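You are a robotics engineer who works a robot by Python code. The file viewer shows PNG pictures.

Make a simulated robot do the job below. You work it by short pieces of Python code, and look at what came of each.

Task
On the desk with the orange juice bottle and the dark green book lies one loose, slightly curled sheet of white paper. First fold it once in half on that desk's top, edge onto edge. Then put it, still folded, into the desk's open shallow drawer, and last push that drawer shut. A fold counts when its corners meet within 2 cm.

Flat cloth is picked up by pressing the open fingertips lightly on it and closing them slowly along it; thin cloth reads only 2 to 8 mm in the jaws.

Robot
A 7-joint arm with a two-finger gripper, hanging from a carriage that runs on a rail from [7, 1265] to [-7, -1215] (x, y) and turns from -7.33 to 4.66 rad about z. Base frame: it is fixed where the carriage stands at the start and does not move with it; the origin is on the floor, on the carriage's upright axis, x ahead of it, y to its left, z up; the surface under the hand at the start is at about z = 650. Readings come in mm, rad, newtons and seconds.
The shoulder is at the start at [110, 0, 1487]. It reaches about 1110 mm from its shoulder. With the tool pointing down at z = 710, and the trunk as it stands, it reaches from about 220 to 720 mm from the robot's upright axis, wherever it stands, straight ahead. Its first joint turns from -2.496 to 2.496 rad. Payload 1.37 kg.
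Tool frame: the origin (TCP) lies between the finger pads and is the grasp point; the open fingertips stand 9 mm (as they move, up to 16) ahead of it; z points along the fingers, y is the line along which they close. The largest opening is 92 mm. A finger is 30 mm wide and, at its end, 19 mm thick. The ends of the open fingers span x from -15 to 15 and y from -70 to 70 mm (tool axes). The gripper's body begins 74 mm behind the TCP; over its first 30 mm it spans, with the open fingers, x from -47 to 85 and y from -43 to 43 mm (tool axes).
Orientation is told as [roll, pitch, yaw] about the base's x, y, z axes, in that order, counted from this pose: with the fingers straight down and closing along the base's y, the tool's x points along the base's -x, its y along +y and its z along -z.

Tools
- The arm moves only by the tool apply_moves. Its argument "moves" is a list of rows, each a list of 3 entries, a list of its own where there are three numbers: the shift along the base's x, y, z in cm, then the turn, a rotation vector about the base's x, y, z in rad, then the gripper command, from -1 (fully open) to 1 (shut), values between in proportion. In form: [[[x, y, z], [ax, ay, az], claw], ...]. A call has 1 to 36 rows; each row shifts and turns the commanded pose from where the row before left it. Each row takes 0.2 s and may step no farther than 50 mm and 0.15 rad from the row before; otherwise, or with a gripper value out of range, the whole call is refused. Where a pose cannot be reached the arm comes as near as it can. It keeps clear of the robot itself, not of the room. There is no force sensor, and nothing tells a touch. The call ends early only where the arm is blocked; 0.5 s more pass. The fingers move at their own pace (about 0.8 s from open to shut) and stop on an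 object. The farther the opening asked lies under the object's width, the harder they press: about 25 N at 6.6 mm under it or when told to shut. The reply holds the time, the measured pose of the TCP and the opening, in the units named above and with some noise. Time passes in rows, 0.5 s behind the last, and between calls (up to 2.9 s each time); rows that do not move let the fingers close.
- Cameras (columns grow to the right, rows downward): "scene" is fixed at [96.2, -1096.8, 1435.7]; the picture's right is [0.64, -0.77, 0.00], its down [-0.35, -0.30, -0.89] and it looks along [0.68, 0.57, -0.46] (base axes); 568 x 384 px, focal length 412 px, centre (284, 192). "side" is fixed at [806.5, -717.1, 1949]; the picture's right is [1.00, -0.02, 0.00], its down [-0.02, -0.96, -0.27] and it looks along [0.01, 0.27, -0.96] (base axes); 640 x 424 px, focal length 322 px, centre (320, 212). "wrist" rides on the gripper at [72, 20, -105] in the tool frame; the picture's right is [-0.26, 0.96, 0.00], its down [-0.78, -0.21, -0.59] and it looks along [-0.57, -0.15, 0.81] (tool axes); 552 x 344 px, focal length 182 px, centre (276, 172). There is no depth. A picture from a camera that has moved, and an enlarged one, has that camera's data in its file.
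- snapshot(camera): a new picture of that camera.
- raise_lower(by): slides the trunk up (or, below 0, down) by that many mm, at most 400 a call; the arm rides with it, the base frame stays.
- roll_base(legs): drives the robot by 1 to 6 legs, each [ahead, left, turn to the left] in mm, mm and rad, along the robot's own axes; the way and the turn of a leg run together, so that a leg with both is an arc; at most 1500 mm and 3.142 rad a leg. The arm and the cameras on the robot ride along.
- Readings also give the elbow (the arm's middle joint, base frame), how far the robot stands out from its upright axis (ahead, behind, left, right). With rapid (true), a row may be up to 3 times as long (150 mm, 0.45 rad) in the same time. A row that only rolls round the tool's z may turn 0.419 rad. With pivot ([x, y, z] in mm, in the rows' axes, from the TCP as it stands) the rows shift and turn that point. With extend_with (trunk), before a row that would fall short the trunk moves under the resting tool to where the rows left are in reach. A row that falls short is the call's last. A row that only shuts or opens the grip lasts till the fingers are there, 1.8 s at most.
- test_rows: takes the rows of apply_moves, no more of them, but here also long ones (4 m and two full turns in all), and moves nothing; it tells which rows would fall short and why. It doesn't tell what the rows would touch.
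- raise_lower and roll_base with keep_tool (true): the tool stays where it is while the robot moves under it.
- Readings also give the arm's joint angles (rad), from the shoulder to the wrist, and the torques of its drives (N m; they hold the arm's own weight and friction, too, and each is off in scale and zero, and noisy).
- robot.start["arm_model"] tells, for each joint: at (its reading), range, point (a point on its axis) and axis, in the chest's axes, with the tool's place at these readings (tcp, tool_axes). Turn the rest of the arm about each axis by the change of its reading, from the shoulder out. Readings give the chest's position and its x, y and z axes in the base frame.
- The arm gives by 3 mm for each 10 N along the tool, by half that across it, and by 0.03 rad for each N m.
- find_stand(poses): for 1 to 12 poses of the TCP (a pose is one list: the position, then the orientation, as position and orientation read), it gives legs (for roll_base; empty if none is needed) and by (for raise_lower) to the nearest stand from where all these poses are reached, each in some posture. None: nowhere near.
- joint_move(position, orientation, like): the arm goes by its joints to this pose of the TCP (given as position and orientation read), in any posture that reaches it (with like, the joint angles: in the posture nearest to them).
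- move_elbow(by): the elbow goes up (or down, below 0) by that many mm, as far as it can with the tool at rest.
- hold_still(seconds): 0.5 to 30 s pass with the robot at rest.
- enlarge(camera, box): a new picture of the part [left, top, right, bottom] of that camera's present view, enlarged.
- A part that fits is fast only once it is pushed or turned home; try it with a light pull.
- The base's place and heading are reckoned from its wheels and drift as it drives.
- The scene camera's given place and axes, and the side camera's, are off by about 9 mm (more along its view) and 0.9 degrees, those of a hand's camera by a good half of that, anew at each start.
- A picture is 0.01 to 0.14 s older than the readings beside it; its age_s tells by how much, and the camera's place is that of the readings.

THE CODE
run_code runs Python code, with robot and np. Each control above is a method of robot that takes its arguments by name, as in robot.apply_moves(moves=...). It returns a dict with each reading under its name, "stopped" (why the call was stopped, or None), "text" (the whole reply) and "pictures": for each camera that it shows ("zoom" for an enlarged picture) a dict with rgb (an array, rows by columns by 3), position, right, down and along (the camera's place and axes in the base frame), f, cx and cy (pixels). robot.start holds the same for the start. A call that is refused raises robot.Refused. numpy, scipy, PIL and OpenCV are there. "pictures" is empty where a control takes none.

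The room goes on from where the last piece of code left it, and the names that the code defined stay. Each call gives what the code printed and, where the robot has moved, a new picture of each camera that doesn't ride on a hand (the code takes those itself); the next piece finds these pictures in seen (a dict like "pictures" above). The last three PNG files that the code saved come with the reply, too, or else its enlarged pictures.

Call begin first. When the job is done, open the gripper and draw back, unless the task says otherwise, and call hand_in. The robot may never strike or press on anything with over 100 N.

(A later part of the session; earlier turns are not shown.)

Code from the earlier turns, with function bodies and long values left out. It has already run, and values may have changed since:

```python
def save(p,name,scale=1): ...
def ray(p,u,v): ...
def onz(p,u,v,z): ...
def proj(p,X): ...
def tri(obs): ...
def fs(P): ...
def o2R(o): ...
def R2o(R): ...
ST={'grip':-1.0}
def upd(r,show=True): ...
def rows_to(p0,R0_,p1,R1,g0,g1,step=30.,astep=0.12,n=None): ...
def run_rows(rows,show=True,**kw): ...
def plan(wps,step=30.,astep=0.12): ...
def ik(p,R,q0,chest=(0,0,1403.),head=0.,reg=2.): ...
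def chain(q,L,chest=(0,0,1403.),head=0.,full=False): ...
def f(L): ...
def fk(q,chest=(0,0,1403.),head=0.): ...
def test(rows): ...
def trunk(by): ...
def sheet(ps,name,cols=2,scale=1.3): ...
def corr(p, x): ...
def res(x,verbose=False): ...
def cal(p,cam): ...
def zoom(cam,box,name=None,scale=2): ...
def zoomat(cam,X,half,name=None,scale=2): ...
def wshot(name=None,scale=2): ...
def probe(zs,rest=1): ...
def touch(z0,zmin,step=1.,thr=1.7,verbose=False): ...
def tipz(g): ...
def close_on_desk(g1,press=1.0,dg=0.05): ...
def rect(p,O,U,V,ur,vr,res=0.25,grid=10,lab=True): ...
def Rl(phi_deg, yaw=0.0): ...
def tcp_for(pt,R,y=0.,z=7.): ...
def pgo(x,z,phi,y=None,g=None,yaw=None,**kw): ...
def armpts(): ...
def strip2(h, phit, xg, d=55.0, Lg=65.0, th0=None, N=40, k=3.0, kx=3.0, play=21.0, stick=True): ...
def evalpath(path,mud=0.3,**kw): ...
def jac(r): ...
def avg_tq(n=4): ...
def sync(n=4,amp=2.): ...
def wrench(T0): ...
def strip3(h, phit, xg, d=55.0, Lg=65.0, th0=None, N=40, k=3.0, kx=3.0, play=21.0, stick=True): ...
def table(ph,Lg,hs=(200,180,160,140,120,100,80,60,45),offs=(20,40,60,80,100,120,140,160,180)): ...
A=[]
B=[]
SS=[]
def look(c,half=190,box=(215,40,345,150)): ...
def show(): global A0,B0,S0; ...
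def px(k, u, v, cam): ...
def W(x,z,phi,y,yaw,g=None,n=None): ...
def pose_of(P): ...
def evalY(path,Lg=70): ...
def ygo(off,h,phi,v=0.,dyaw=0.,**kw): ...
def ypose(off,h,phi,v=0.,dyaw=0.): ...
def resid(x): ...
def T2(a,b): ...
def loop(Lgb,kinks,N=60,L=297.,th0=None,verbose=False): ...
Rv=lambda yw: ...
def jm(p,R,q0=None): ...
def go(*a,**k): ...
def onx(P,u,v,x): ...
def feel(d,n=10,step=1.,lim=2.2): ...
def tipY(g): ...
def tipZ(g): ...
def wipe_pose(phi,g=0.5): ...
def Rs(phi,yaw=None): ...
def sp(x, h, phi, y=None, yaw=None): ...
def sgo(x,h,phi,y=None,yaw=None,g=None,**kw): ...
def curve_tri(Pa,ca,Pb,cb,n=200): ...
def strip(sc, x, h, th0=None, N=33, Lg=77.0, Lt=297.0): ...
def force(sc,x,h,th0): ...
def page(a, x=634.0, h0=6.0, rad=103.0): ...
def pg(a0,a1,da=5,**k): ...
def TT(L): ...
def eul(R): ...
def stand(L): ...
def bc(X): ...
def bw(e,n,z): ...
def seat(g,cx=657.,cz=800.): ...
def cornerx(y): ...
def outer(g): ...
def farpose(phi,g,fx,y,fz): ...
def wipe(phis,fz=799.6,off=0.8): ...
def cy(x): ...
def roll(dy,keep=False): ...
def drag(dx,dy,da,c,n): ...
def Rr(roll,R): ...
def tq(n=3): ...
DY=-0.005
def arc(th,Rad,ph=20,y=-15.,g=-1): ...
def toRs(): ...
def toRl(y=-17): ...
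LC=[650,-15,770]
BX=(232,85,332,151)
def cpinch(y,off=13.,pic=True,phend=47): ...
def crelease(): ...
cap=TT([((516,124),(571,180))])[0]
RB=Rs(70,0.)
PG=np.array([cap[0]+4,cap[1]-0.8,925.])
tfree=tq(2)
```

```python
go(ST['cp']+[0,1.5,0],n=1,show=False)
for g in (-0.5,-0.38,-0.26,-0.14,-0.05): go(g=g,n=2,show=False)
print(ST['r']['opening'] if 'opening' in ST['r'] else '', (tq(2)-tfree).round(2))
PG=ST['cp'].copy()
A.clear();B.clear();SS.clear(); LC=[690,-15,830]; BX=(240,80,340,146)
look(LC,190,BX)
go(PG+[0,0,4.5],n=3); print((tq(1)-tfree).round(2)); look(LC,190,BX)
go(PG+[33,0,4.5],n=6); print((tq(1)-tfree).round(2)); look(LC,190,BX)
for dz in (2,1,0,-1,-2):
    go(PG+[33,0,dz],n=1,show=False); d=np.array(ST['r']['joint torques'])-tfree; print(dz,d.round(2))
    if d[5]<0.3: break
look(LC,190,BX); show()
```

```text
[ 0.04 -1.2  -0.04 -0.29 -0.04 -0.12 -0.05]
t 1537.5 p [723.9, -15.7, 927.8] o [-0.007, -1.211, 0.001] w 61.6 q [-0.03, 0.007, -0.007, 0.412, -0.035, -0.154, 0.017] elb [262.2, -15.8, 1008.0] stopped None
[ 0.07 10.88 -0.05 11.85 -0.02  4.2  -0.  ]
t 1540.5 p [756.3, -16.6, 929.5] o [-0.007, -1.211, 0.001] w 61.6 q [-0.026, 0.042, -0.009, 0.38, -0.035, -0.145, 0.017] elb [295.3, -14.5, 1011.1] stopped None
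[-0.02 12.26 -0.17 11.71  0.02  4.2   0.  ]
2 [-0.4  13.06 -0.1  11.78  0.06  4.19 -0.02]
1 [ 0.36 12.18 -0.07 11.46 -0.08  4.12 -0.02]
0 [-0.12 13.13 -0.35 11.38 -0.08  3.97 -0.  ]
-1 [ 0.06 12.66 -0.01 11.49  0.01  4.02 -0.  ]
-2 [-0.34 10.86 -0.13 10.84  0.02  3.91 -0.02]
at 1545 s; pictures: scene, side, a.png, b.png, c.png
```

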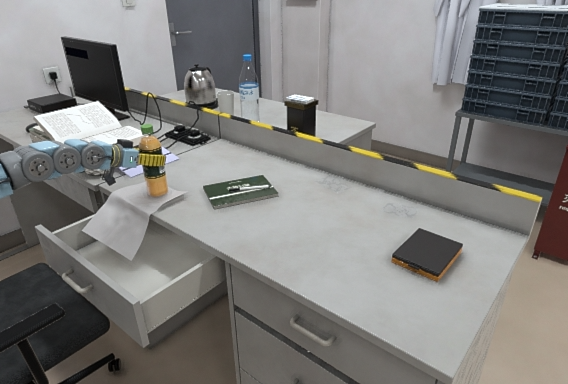

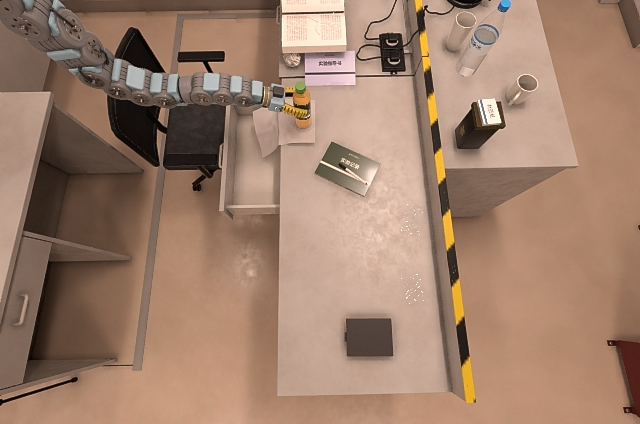

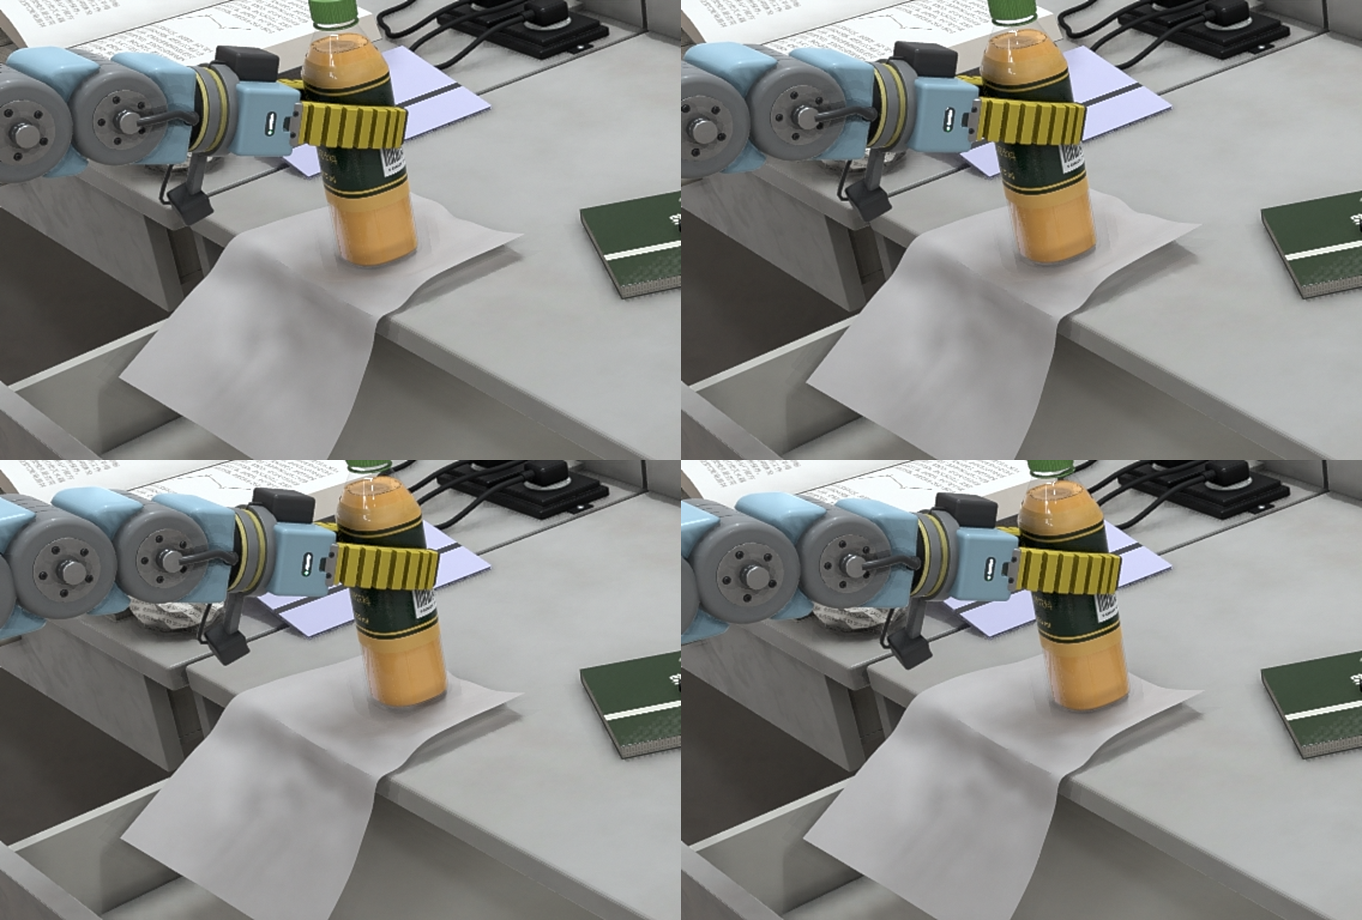

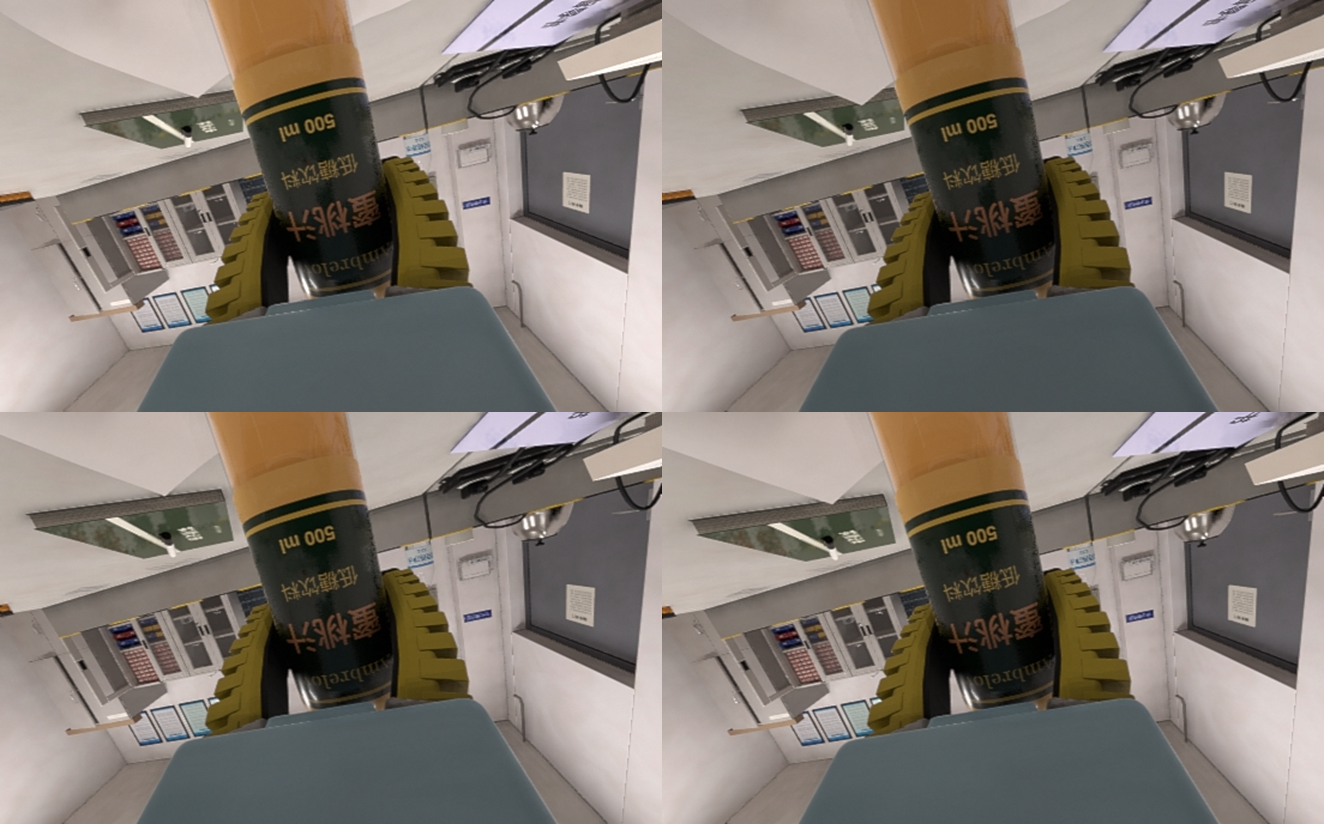

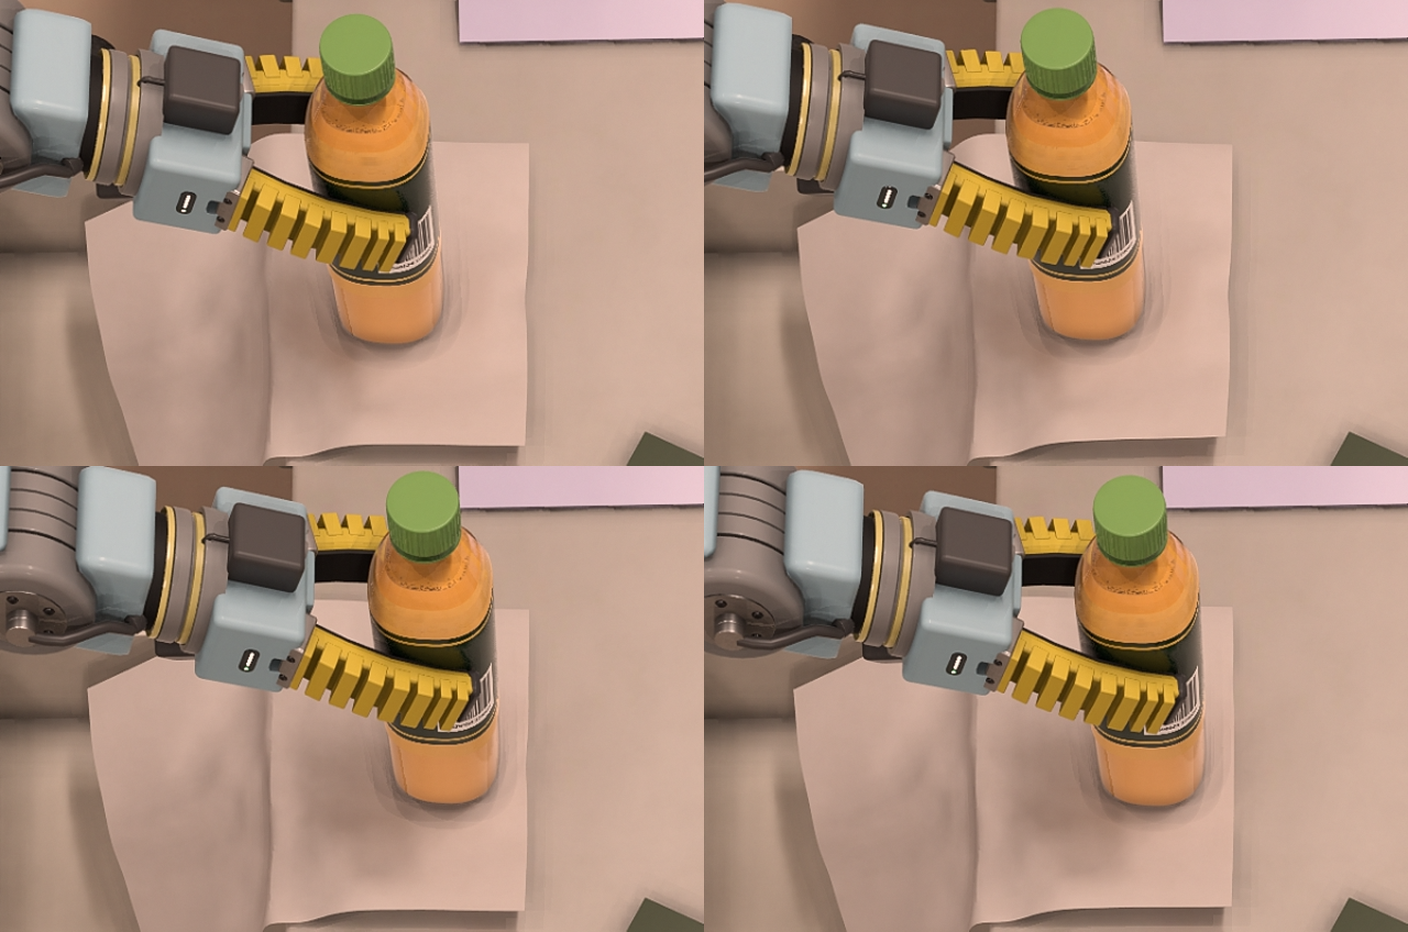

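```python
for dz in (-3,-4,-5,-6):
    go(PG+[33,0,dz],n=1,show=False); d=tq(1)-tfree; print(dz,ST['p'],d.round(2))
    if d[5]<0.4: break
A.clear();B.clear();SS.clear(); BX=(245,90,335,150)
look(LC,190,BX)
go(ST['cp']+[-8,0,0],n=5); print((tq(1)-tfree).round(2))
look(LC,190,BX); sheet(SS,'c.png',2,1.1)
```

```text
-3 [757.6 -15.  924.3] [ 0.18  2.14 -0.04  1.46 -0.02  0.5  -0.02]
-4 [757.8 -15.  924.1] [ 0.24 -4.07 -0.3  -6.32 -0.04 -1.86  0.  ]
t 1547.9 p [751.6, -16.1, 924.2] o [-0.007, -1.218, 0.002] w 61.6 q [-0.026, 0.035, -0.009, 0.38, -0.037, -0.138, 0.017] elb [286.1, -18.0, 1007.0] stopped None
[-0.05 -8.54 -0.37 -7.2   0.06 -2.86  0.  ]
at 1548 s; pictures: scene, side, c.png
```

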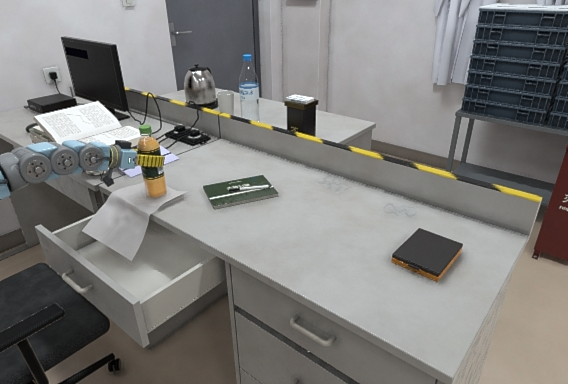

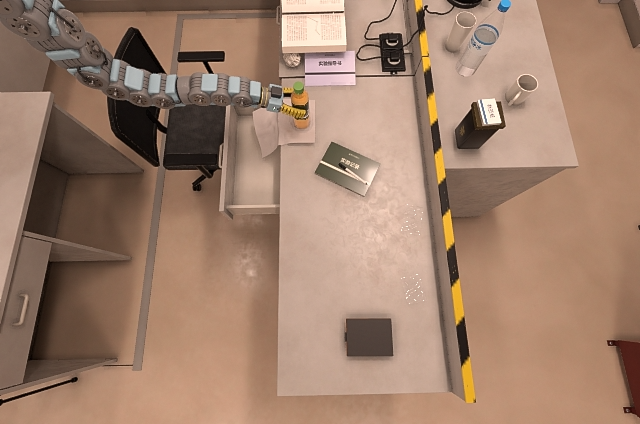

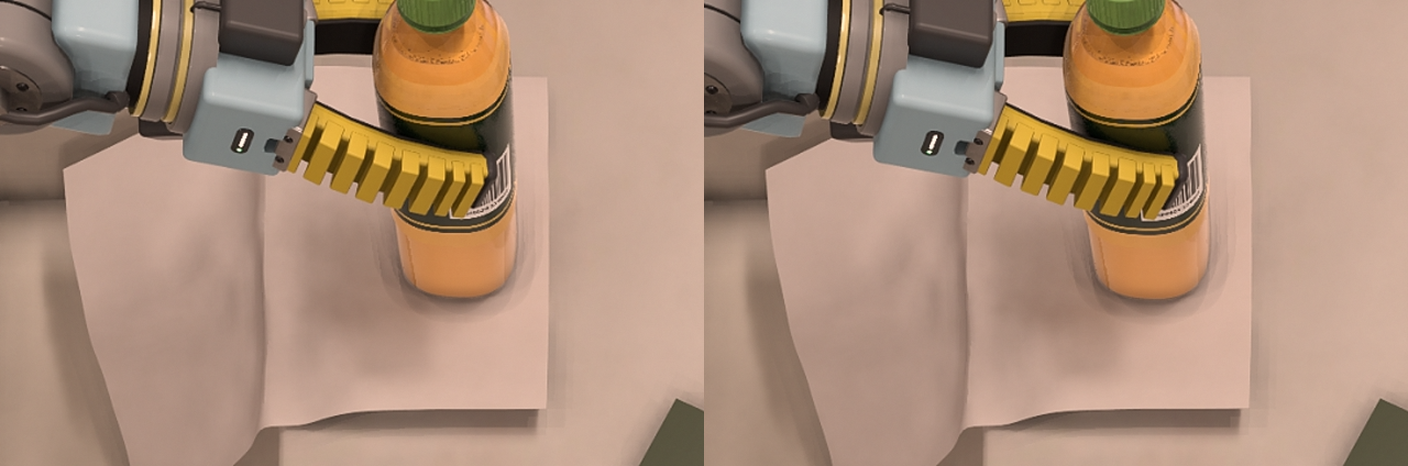

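```python
go(PG+[33,0,-3.3],n=4); print((tq(1)-tfree).round(2))
go(g=-0.3,n=2,show=False); go(g=-0.55,n=2,show=False); go(g=-1,n=2,show=False)
go([640,-16,935],RB,step=20)
RD=Rr(-0.006,Rs(35,DY))
go([650,-16,890],RD,g=-0.6)
go([700,-16,850],RD,step=25); go([700,-16,828],RD,step=10)
t0=tq(2)
for z in (821,819,817,816):
    go([700,-16,z],RD,n=2,show=False); d=tq(1)-t0; print(z,ST['p'],ST['r']['orientation'],d.round(2))
    if d[3]<-9: break
z1=zoomat('scene',[690,-20,820],160,'a.png'); z2=zoom('side',(240,85,340,151),'c.png')
```

```text
t 1549.5 p [756.8, -16.6, 925.1] o [-0.013, -1.209, 0.008] w 62.0 q [-0.026, 0.042, -0.01, 0.377, -0.042, -0.141, 0.017] elb [295.3, -16.4, 1012.2] stopped None
[ -0.5   -6.72  -0.85 -10.22   0.14  -3.45   0.08]
t 1554.9 p [639.6, -15.7, 934.9] o [-0.006, -1.214, 0.001] w 92.0 q [-0.035, -0.075, -0.012, 0.489, -0.037, -0.171, 0.014] elb [175.6, -15.2, 1004.2] stopped None
t 1556.5 p [648.3, -15.4, 888.8] o [-0.01, -0.608, -0.004] w 74.2 q [-0.04, 0.014, -0.009, 0.497, -0.037, -0.475, 0.01] elb [281.3, -15.3, 1042.8] stopped None
t 1557.6 p [697.0, -16.7, 850.2] o [-0.009, -0.6, -0.004] w 74.2 q [-0.031, 0.066, -0.009, 0.41, -0.033, -0.412, 0.012] elb [326.7, -14.0, 1039.6] stopped None
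t 1558.6 p [698.3, -15.7, 827.1] o [-0.011, -0.603, -0.002] w 74.2 q [-0.033, 0.068, -0.009, 0.387, -0.037, -0.384, 0.017] elb [327.9, -13.0, 1032.1] stopped None
821 [699.5 -16.  820.4] [-0.011, -0.603, -0.003] [-0.08 -0.05  0.04  0.12  0.01 -0.01  0.  ]
819 [698.  -15.4 820. ] [-0.011, -0.603, -0.002] [ 0.14 -0.57 -0.34 -0.63  0.   -0.2  -0.01]
817 [699.7 -14.  818.2] [-0.008, -0.603, -0.002] [ 0.68 -3.84  0.84 -4.32 -0.17 -0.84 -0.06]
816 [699.8 -14.1 818. ] [0.001, -0.604, -0.007] [ 1.09 -6.4   2.   -6.86 -0.46 -1.58  0.  ]
at 1565 s; pictures: scene, side, a.png, c.png
```

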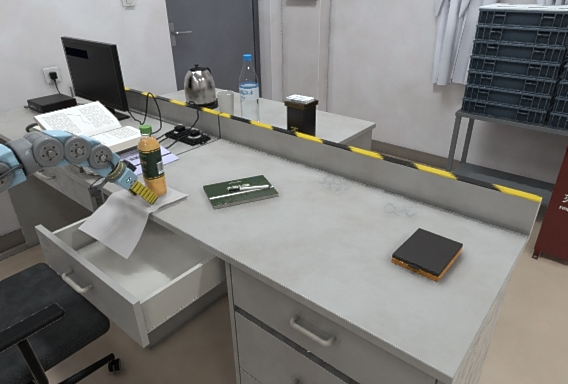

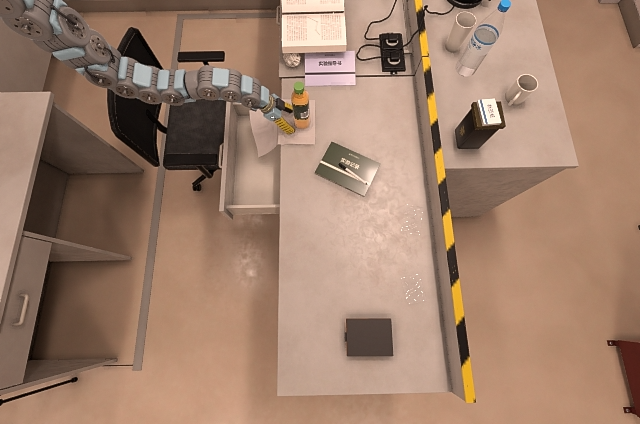

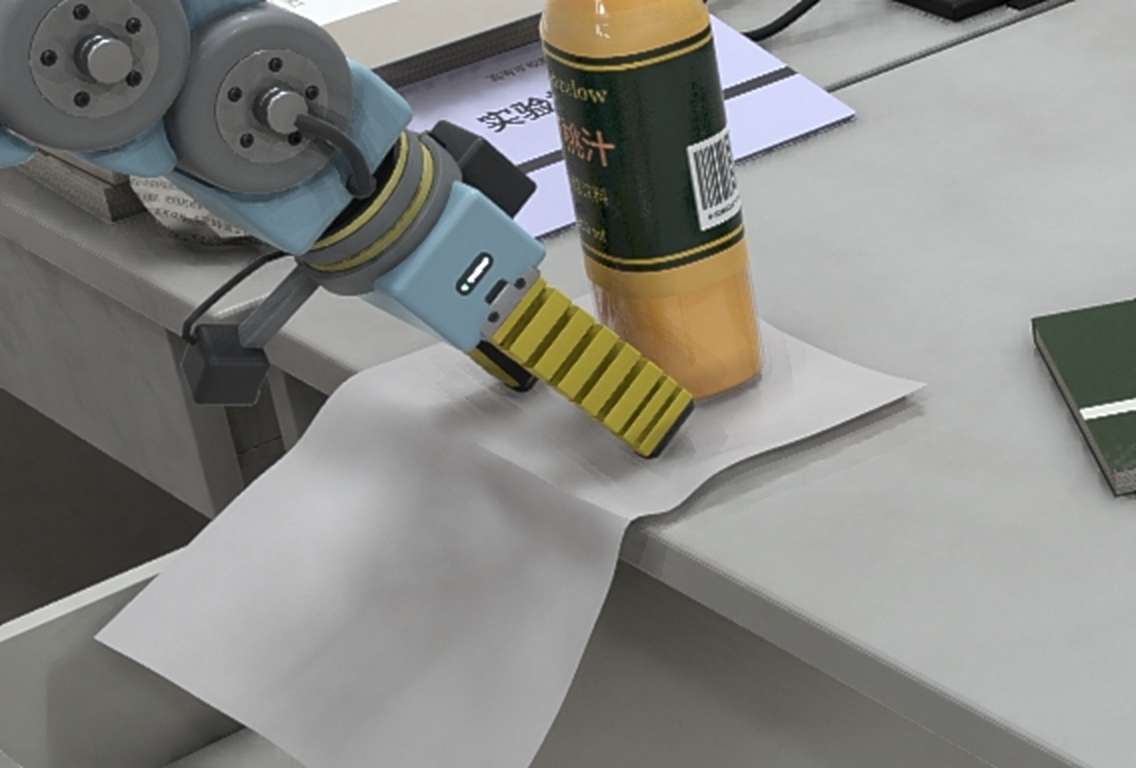

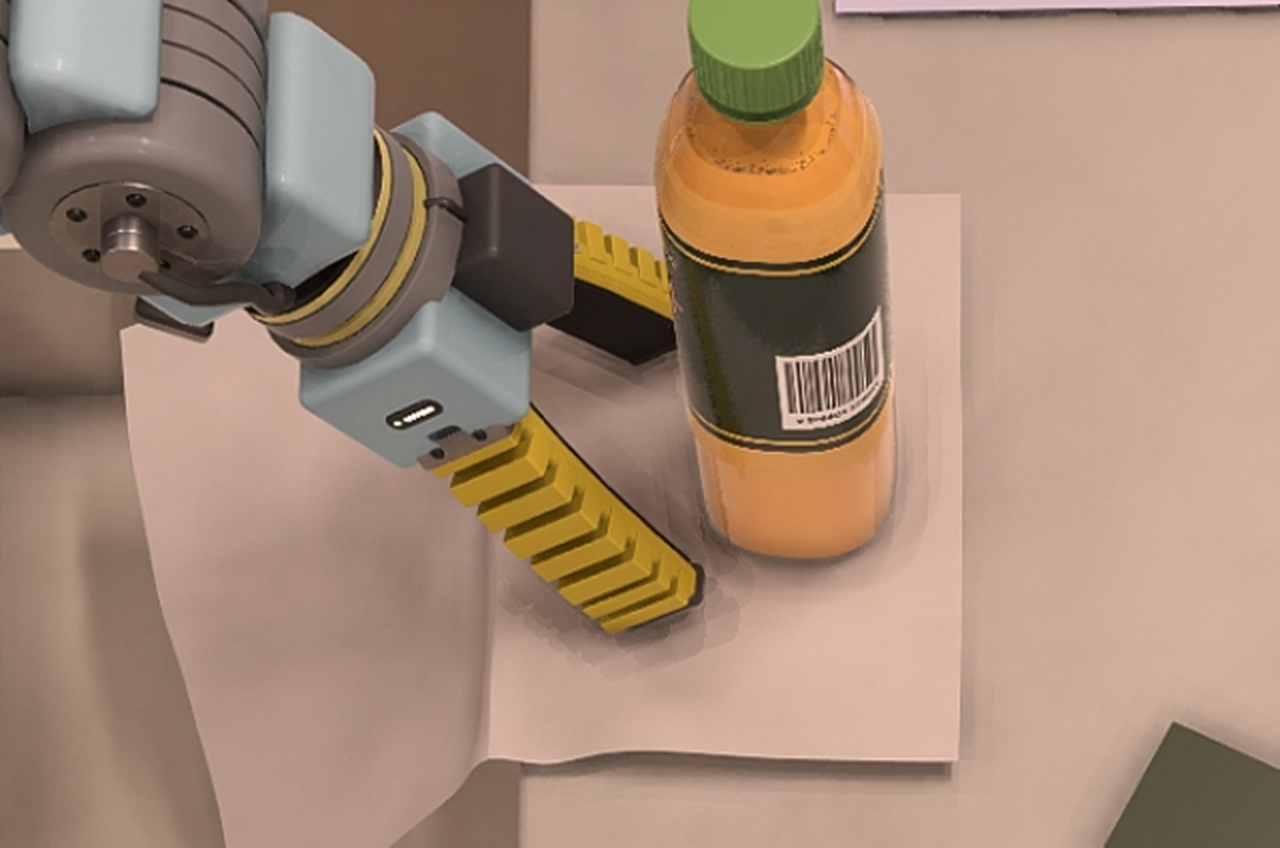

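```python
go([700,-16,815],RD,n=2,show=False); print((tq(1)-t0).round(2))
drag(-23,0,0,[680,-18],12)
pd=ST['cp'].copy()
go(pd+[0,0,12],n=3,show=False); go(pd+[-20,0,50],Rs(40,0.),show=False); go([600,-17,930],Rs(50,DY),show=False); toRl(-17)
LC=[640,-15,780]; BX=(232,85,332,151)
z1=zoomat('scene',LC,165,'a.png'); z2=zoom('side',BX,'c.png')
```

```text
[  0.75 -10.12   1.48 -10.34  -0.38  -2.72  -0.03]
t 1569.3 p [678.0, -16.5, 817.6] o [-0.002, -0.606, -0.008] w 73.0 q [-0.028, 0.047, -0.01, 0.398, -0.03, -0.377, 0.014] elb [305.5, -15.6, 1024.2] stopped None
[  0.04 -15.39  -0.16 -12.6    0.08  -4.6   -0.13]
like [-0.04 -0.12 -0.01  0.62 -0.03 -0.39  1.58] 0.0
t 1579.0 p [569.0, -18.2, 975.1] o [0.958, 0.001, -1.578] w 40.1 q [-0.044, -0.12, 0.024, 0.616, -0.012, -0.384, 1.637] elb [151.6, -28.9, 1034.1] stopped None
sync [1.   1.55 0.1 ] [0.552 0.456 0.212] [-0.001 -0.001 -0.   ]
at 1581 s; pictures: scene, side, a.png, c.png
```

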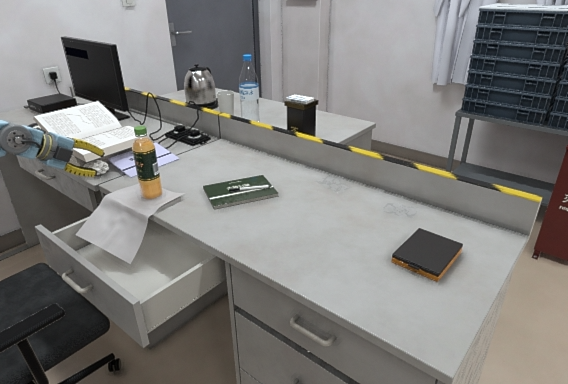

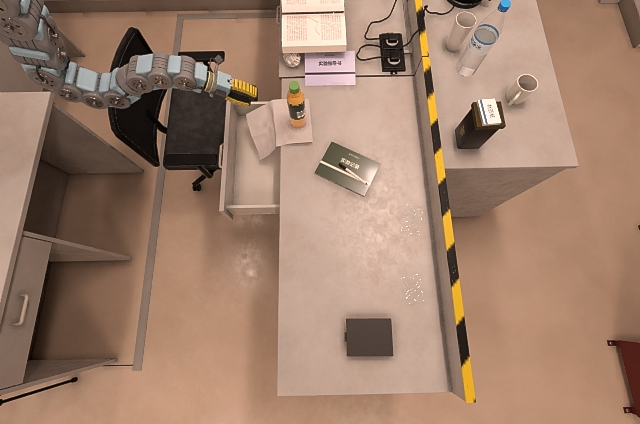

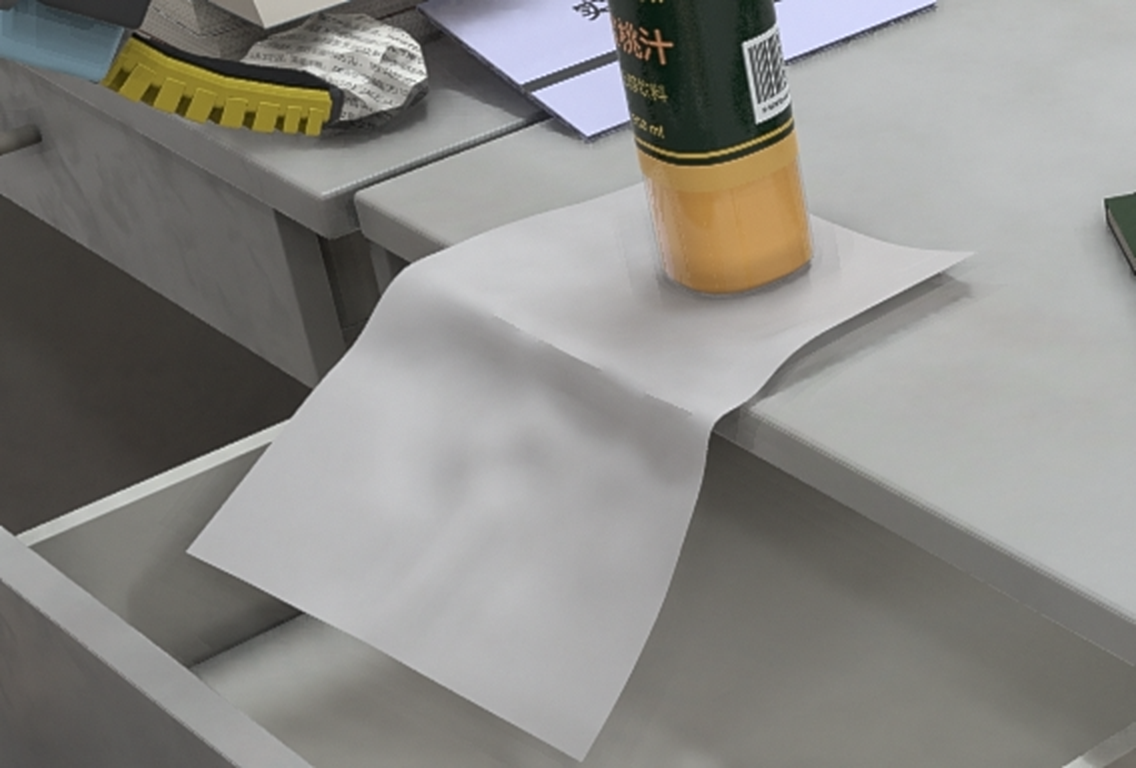

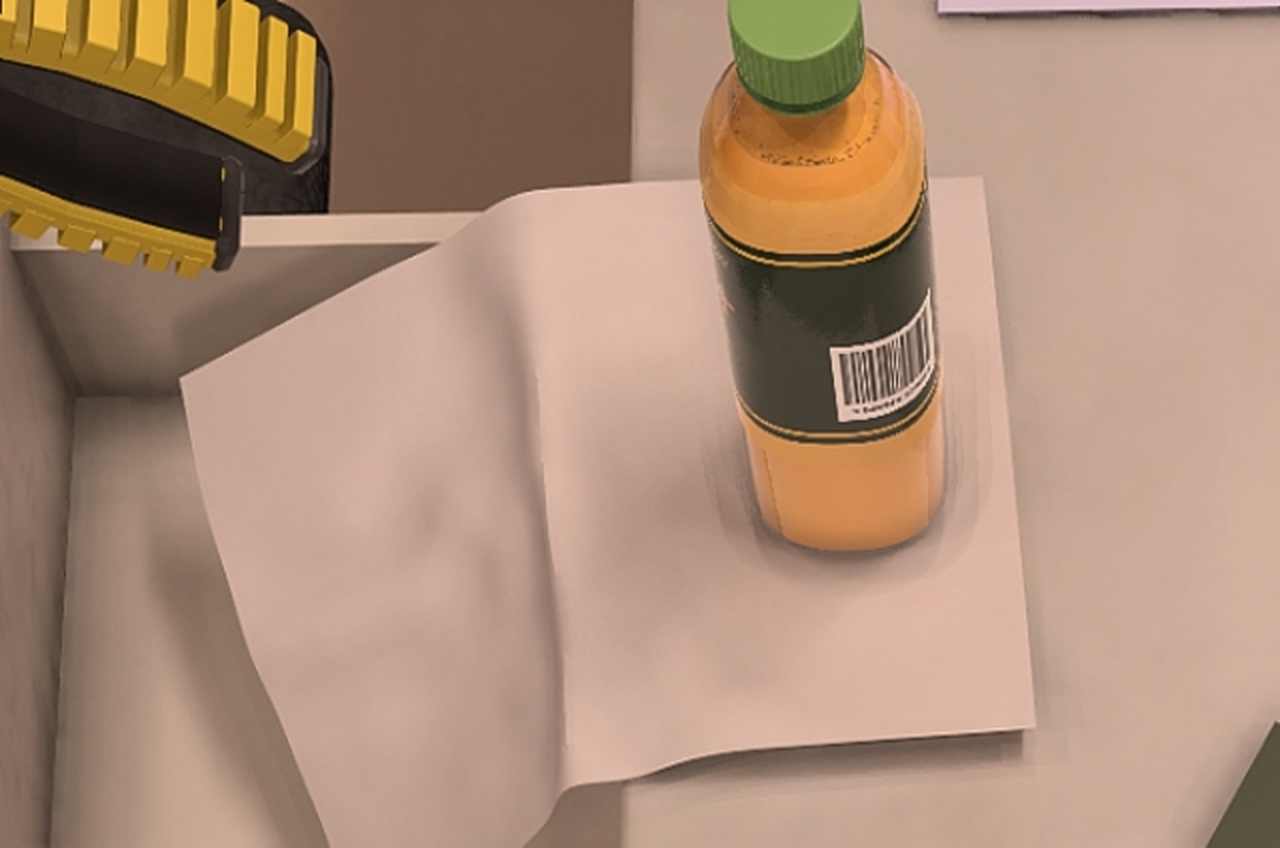

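```python
toRs()
RD=Rr(0.0,Rs(35,0.04))
go([650,-14,890],RD,g=-0.6,show=False)
go([684,-14,850],RD,step=25,show=False); go([684,-14,828],RD,step=10,show=False)
t0=tq(2)
for z in (820,818,816.5,815.5,814.5):
    go([684,-14,z],RD,n=2,show=False); d=tq(1)-t0; print(z,ST['p'],ST['r']['orientation'],d.round(2))
    if d[3]<-10: break
drag(-5,0,-0.09,[640,-14],10)
pd=ST['cp'].copy()
go(pd+[0,0,12],n=3,show=False); go(pd+[-20,0,50],Rs(40,0.),show=False); go([600,-17,930],Rs(50,DY),show=False)
z1=zoomat('scene',LC,165,'a.png'); z2=zoom('side',BX,'c.png')
```

```text
like [-0.04 -0.12 -0.    0.62 -0.02 -0.39  0.01] 0.0
t 1587.4 p [570.5, -18.2, 981.0] o [-0.008, -0.96, 0.004] w 92.0 q [-0.044, -0.12, 0.0, 0.621, -0.021, -0.389, 0.016] elb [152.0, -18.7, 1037.5] stopped None
sync [-0.225  2.325 -1.   ] [0.349 0.829 0.524] [ 0.001 -0.001 -0.001]
820 [683.8 -15.6 820. ] [0.004, -0.616, 0.032] [-0.12 -0.19  0.09  0.15  0.01 -0.05  0.02]
818 [684.6 -16.4 818.1] [0.002, -0.616, 0.032] [-0.1  -2.82  0.03 -2.88  0.   -0.7   0.01]
816.5 [684.5 -16.2 818. ] [0.0, -0.615, 0.034] [-0.22 -4.48 -0.18 -4.5  -0.03 -1.23  0.01]
815.5 [684.7 -16.2 817.9] [0.0, -0.615, 0.032] [ -0.2   -9.51  -0.04 -11.5   -0.02  -2.51   0.01]
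t 1602.2 p [680.7, -18.3, 818.8] o [0.005, -0.615, -0.052] w 73.9 q [-0.037, 0.049, -0.009, 0.396, -0.054, -0.374, 0.068] elb [304.3, -12.6, 1025.1] stopped None
[  0.09 -15.54   0.45 -12.78  -0.21  -4.6    0.23]
at 1606 s; pictures: scene, side, a.png, c.png
```

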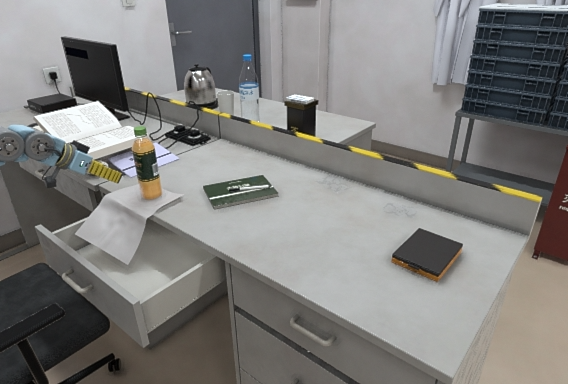

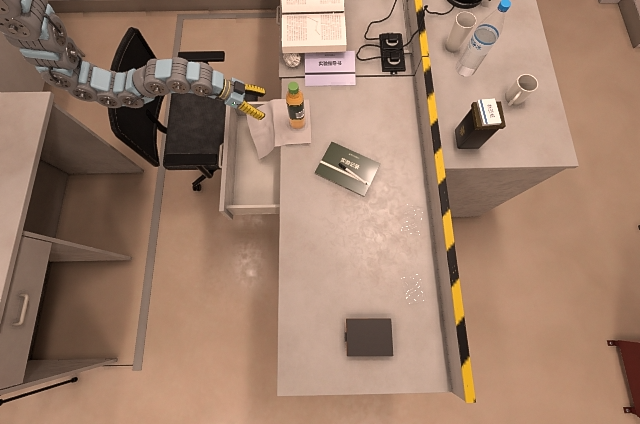

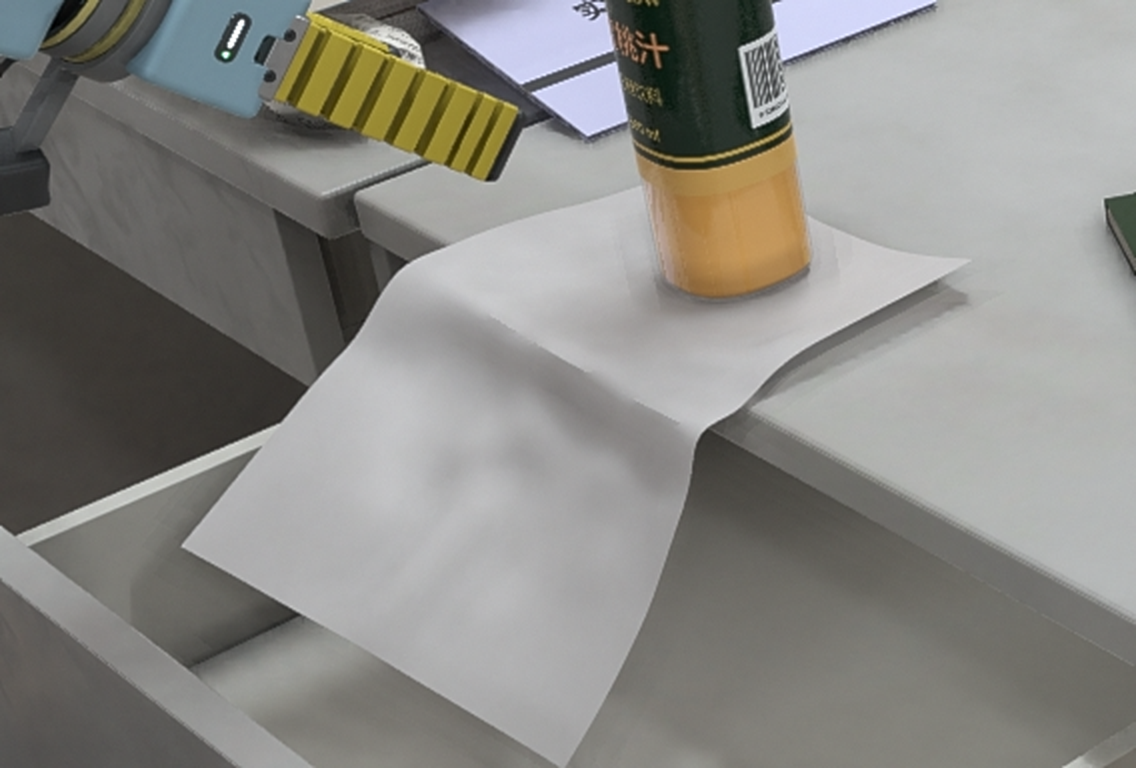

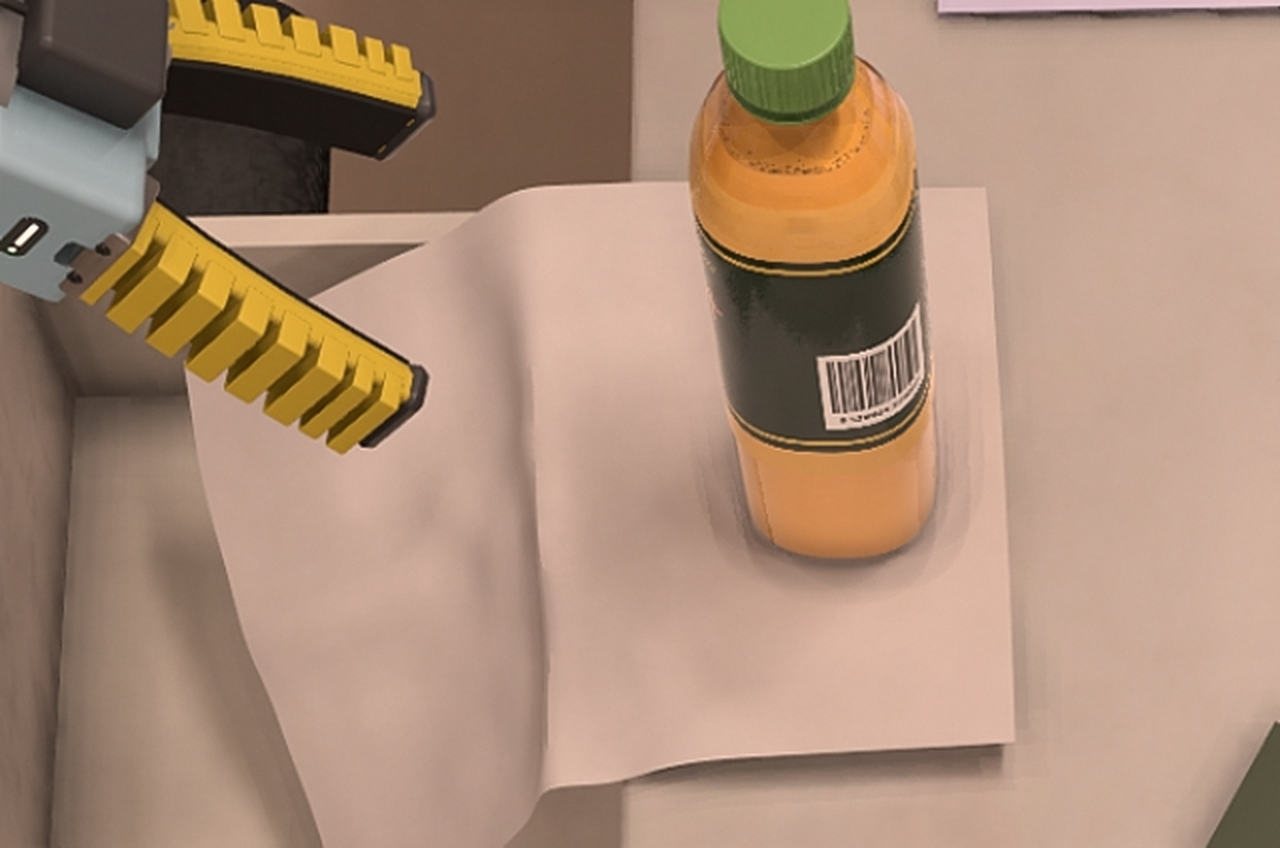

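```python
CR=TT([((405,268),(525,189)),((700,432),(545,790))])
print(curve_tri(z1,[(405,268),(450,294),(500,322),(545,346),(590,372),(640,400),(680,422),(700,432)],z2,[(532,370),(536,470),(543,570),(548,670),(548,740)]))
toRl(-17)
```

```text
[[ 628.5   85.2  808.2    0.2]
 [ 636.4 -121.8  798.1    0.6]]
[[ 631.1   21.9  804.3    0.2]
 [ 632.7  -13.   802.8    0. ]
 [ 634.8  -46.4  799.7    0.2]
 [ 636.5  -80.   797.6    0.2]
 [ 636.7 -104.   797.4    0.4]]
like [-0.04 -0.12 -0.01  0.62 -0.03 -0.39  1.58] 0.0
t 1611.6 p [569.8, -17.7, 976.2] o [0.963, -0.006, -1.572] w 40.6 q [-0.044, -0.12, 0.021, 0.618, -0.01, -0.382, 1.627] elb [150.5, -26.3, 1037.7] stopped None
sync [ 0.325  0.75  -1.2  ] [0.356 0.15  0.758] [ 0.002 -0.     0.   ]
at 1614 s; pictures: scene, side
```

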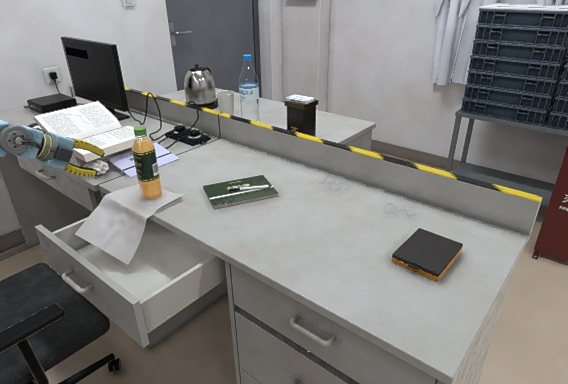

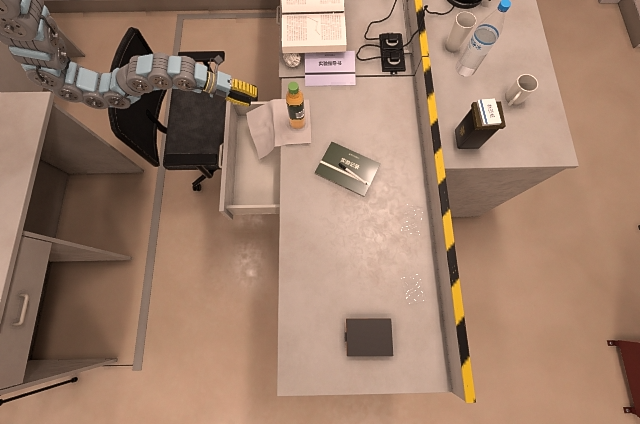

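```python
CYAW=0.045
def upose(U,phi,g,yaw=None):
    R=Rl(phi,CYAW if yaw is None else yaw); return np.array(U,float)-R@np.array([0,tipY(g),tipZ(g)]),R
def crx(y): return 631.7-0.045*(y+15)
def sq(U,seq,n=2):
    wps=[(*upose(np.array(U)+[dx,0,dz],ph,g),g,n) for ph,g,dx,dz in seq]
    rows=plan(wps); t=test(rows)
    if not t.startswith('every'): print(t); raise RuntimeError
    ST['bad']=False; run_rows(rows)
    if ST['bad']: raise RuntimeError
y=-15.; U=np.array([crx(y)+17,y,804.])
p,R=upose(U,30,0.25); go(p+[-30,0,70],R,g=0.25,show=False); go(p+[-12,0,22],R,step=20,show=False); go(p,R,step=8)
A.clear();B.clear();SS.clear(); LC=[645,-15,775]
look(LC,150,BX)
sq(U,[(35,0.35,0,0),(44,0.47,0,0.5)]); look(LC,150,BX)
sq(U,[(50,0.62,0,1.5)]); look(LC,150,BX)
show()
```

```text
t 1617.5 p [623.9, -17.1, 806.4] o [0.518, 0.0, -1.527] w 35.7 q [-0.045, 0.012, 0.03, 0.44, 0.068, -0.424, 1.559] elb [269.9, -33.7, 1018.8] stopped None
t 1618.6 p [629.8, -15.6, 802.7] o [0.762, 0.005, -1.525] w 25.1 q [-0.042, -0.021, 0.024, 0.424, 0.075, -0.291, 1.543] elb [229.6, -28.2, 1001.4] stopped None
t 1619.8 p [634.4, -15.9, 805.2] o [0.873, 0.002, -1.532] w 18.4 q [-0.068, -0.03, 0.038, 0.41, 0.065, -0.225, 1.588] elb [216.2, -33.0, 992.0] stopped None
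at 1620 s; pictures: scene, side, a.png, b.png, c.png
```

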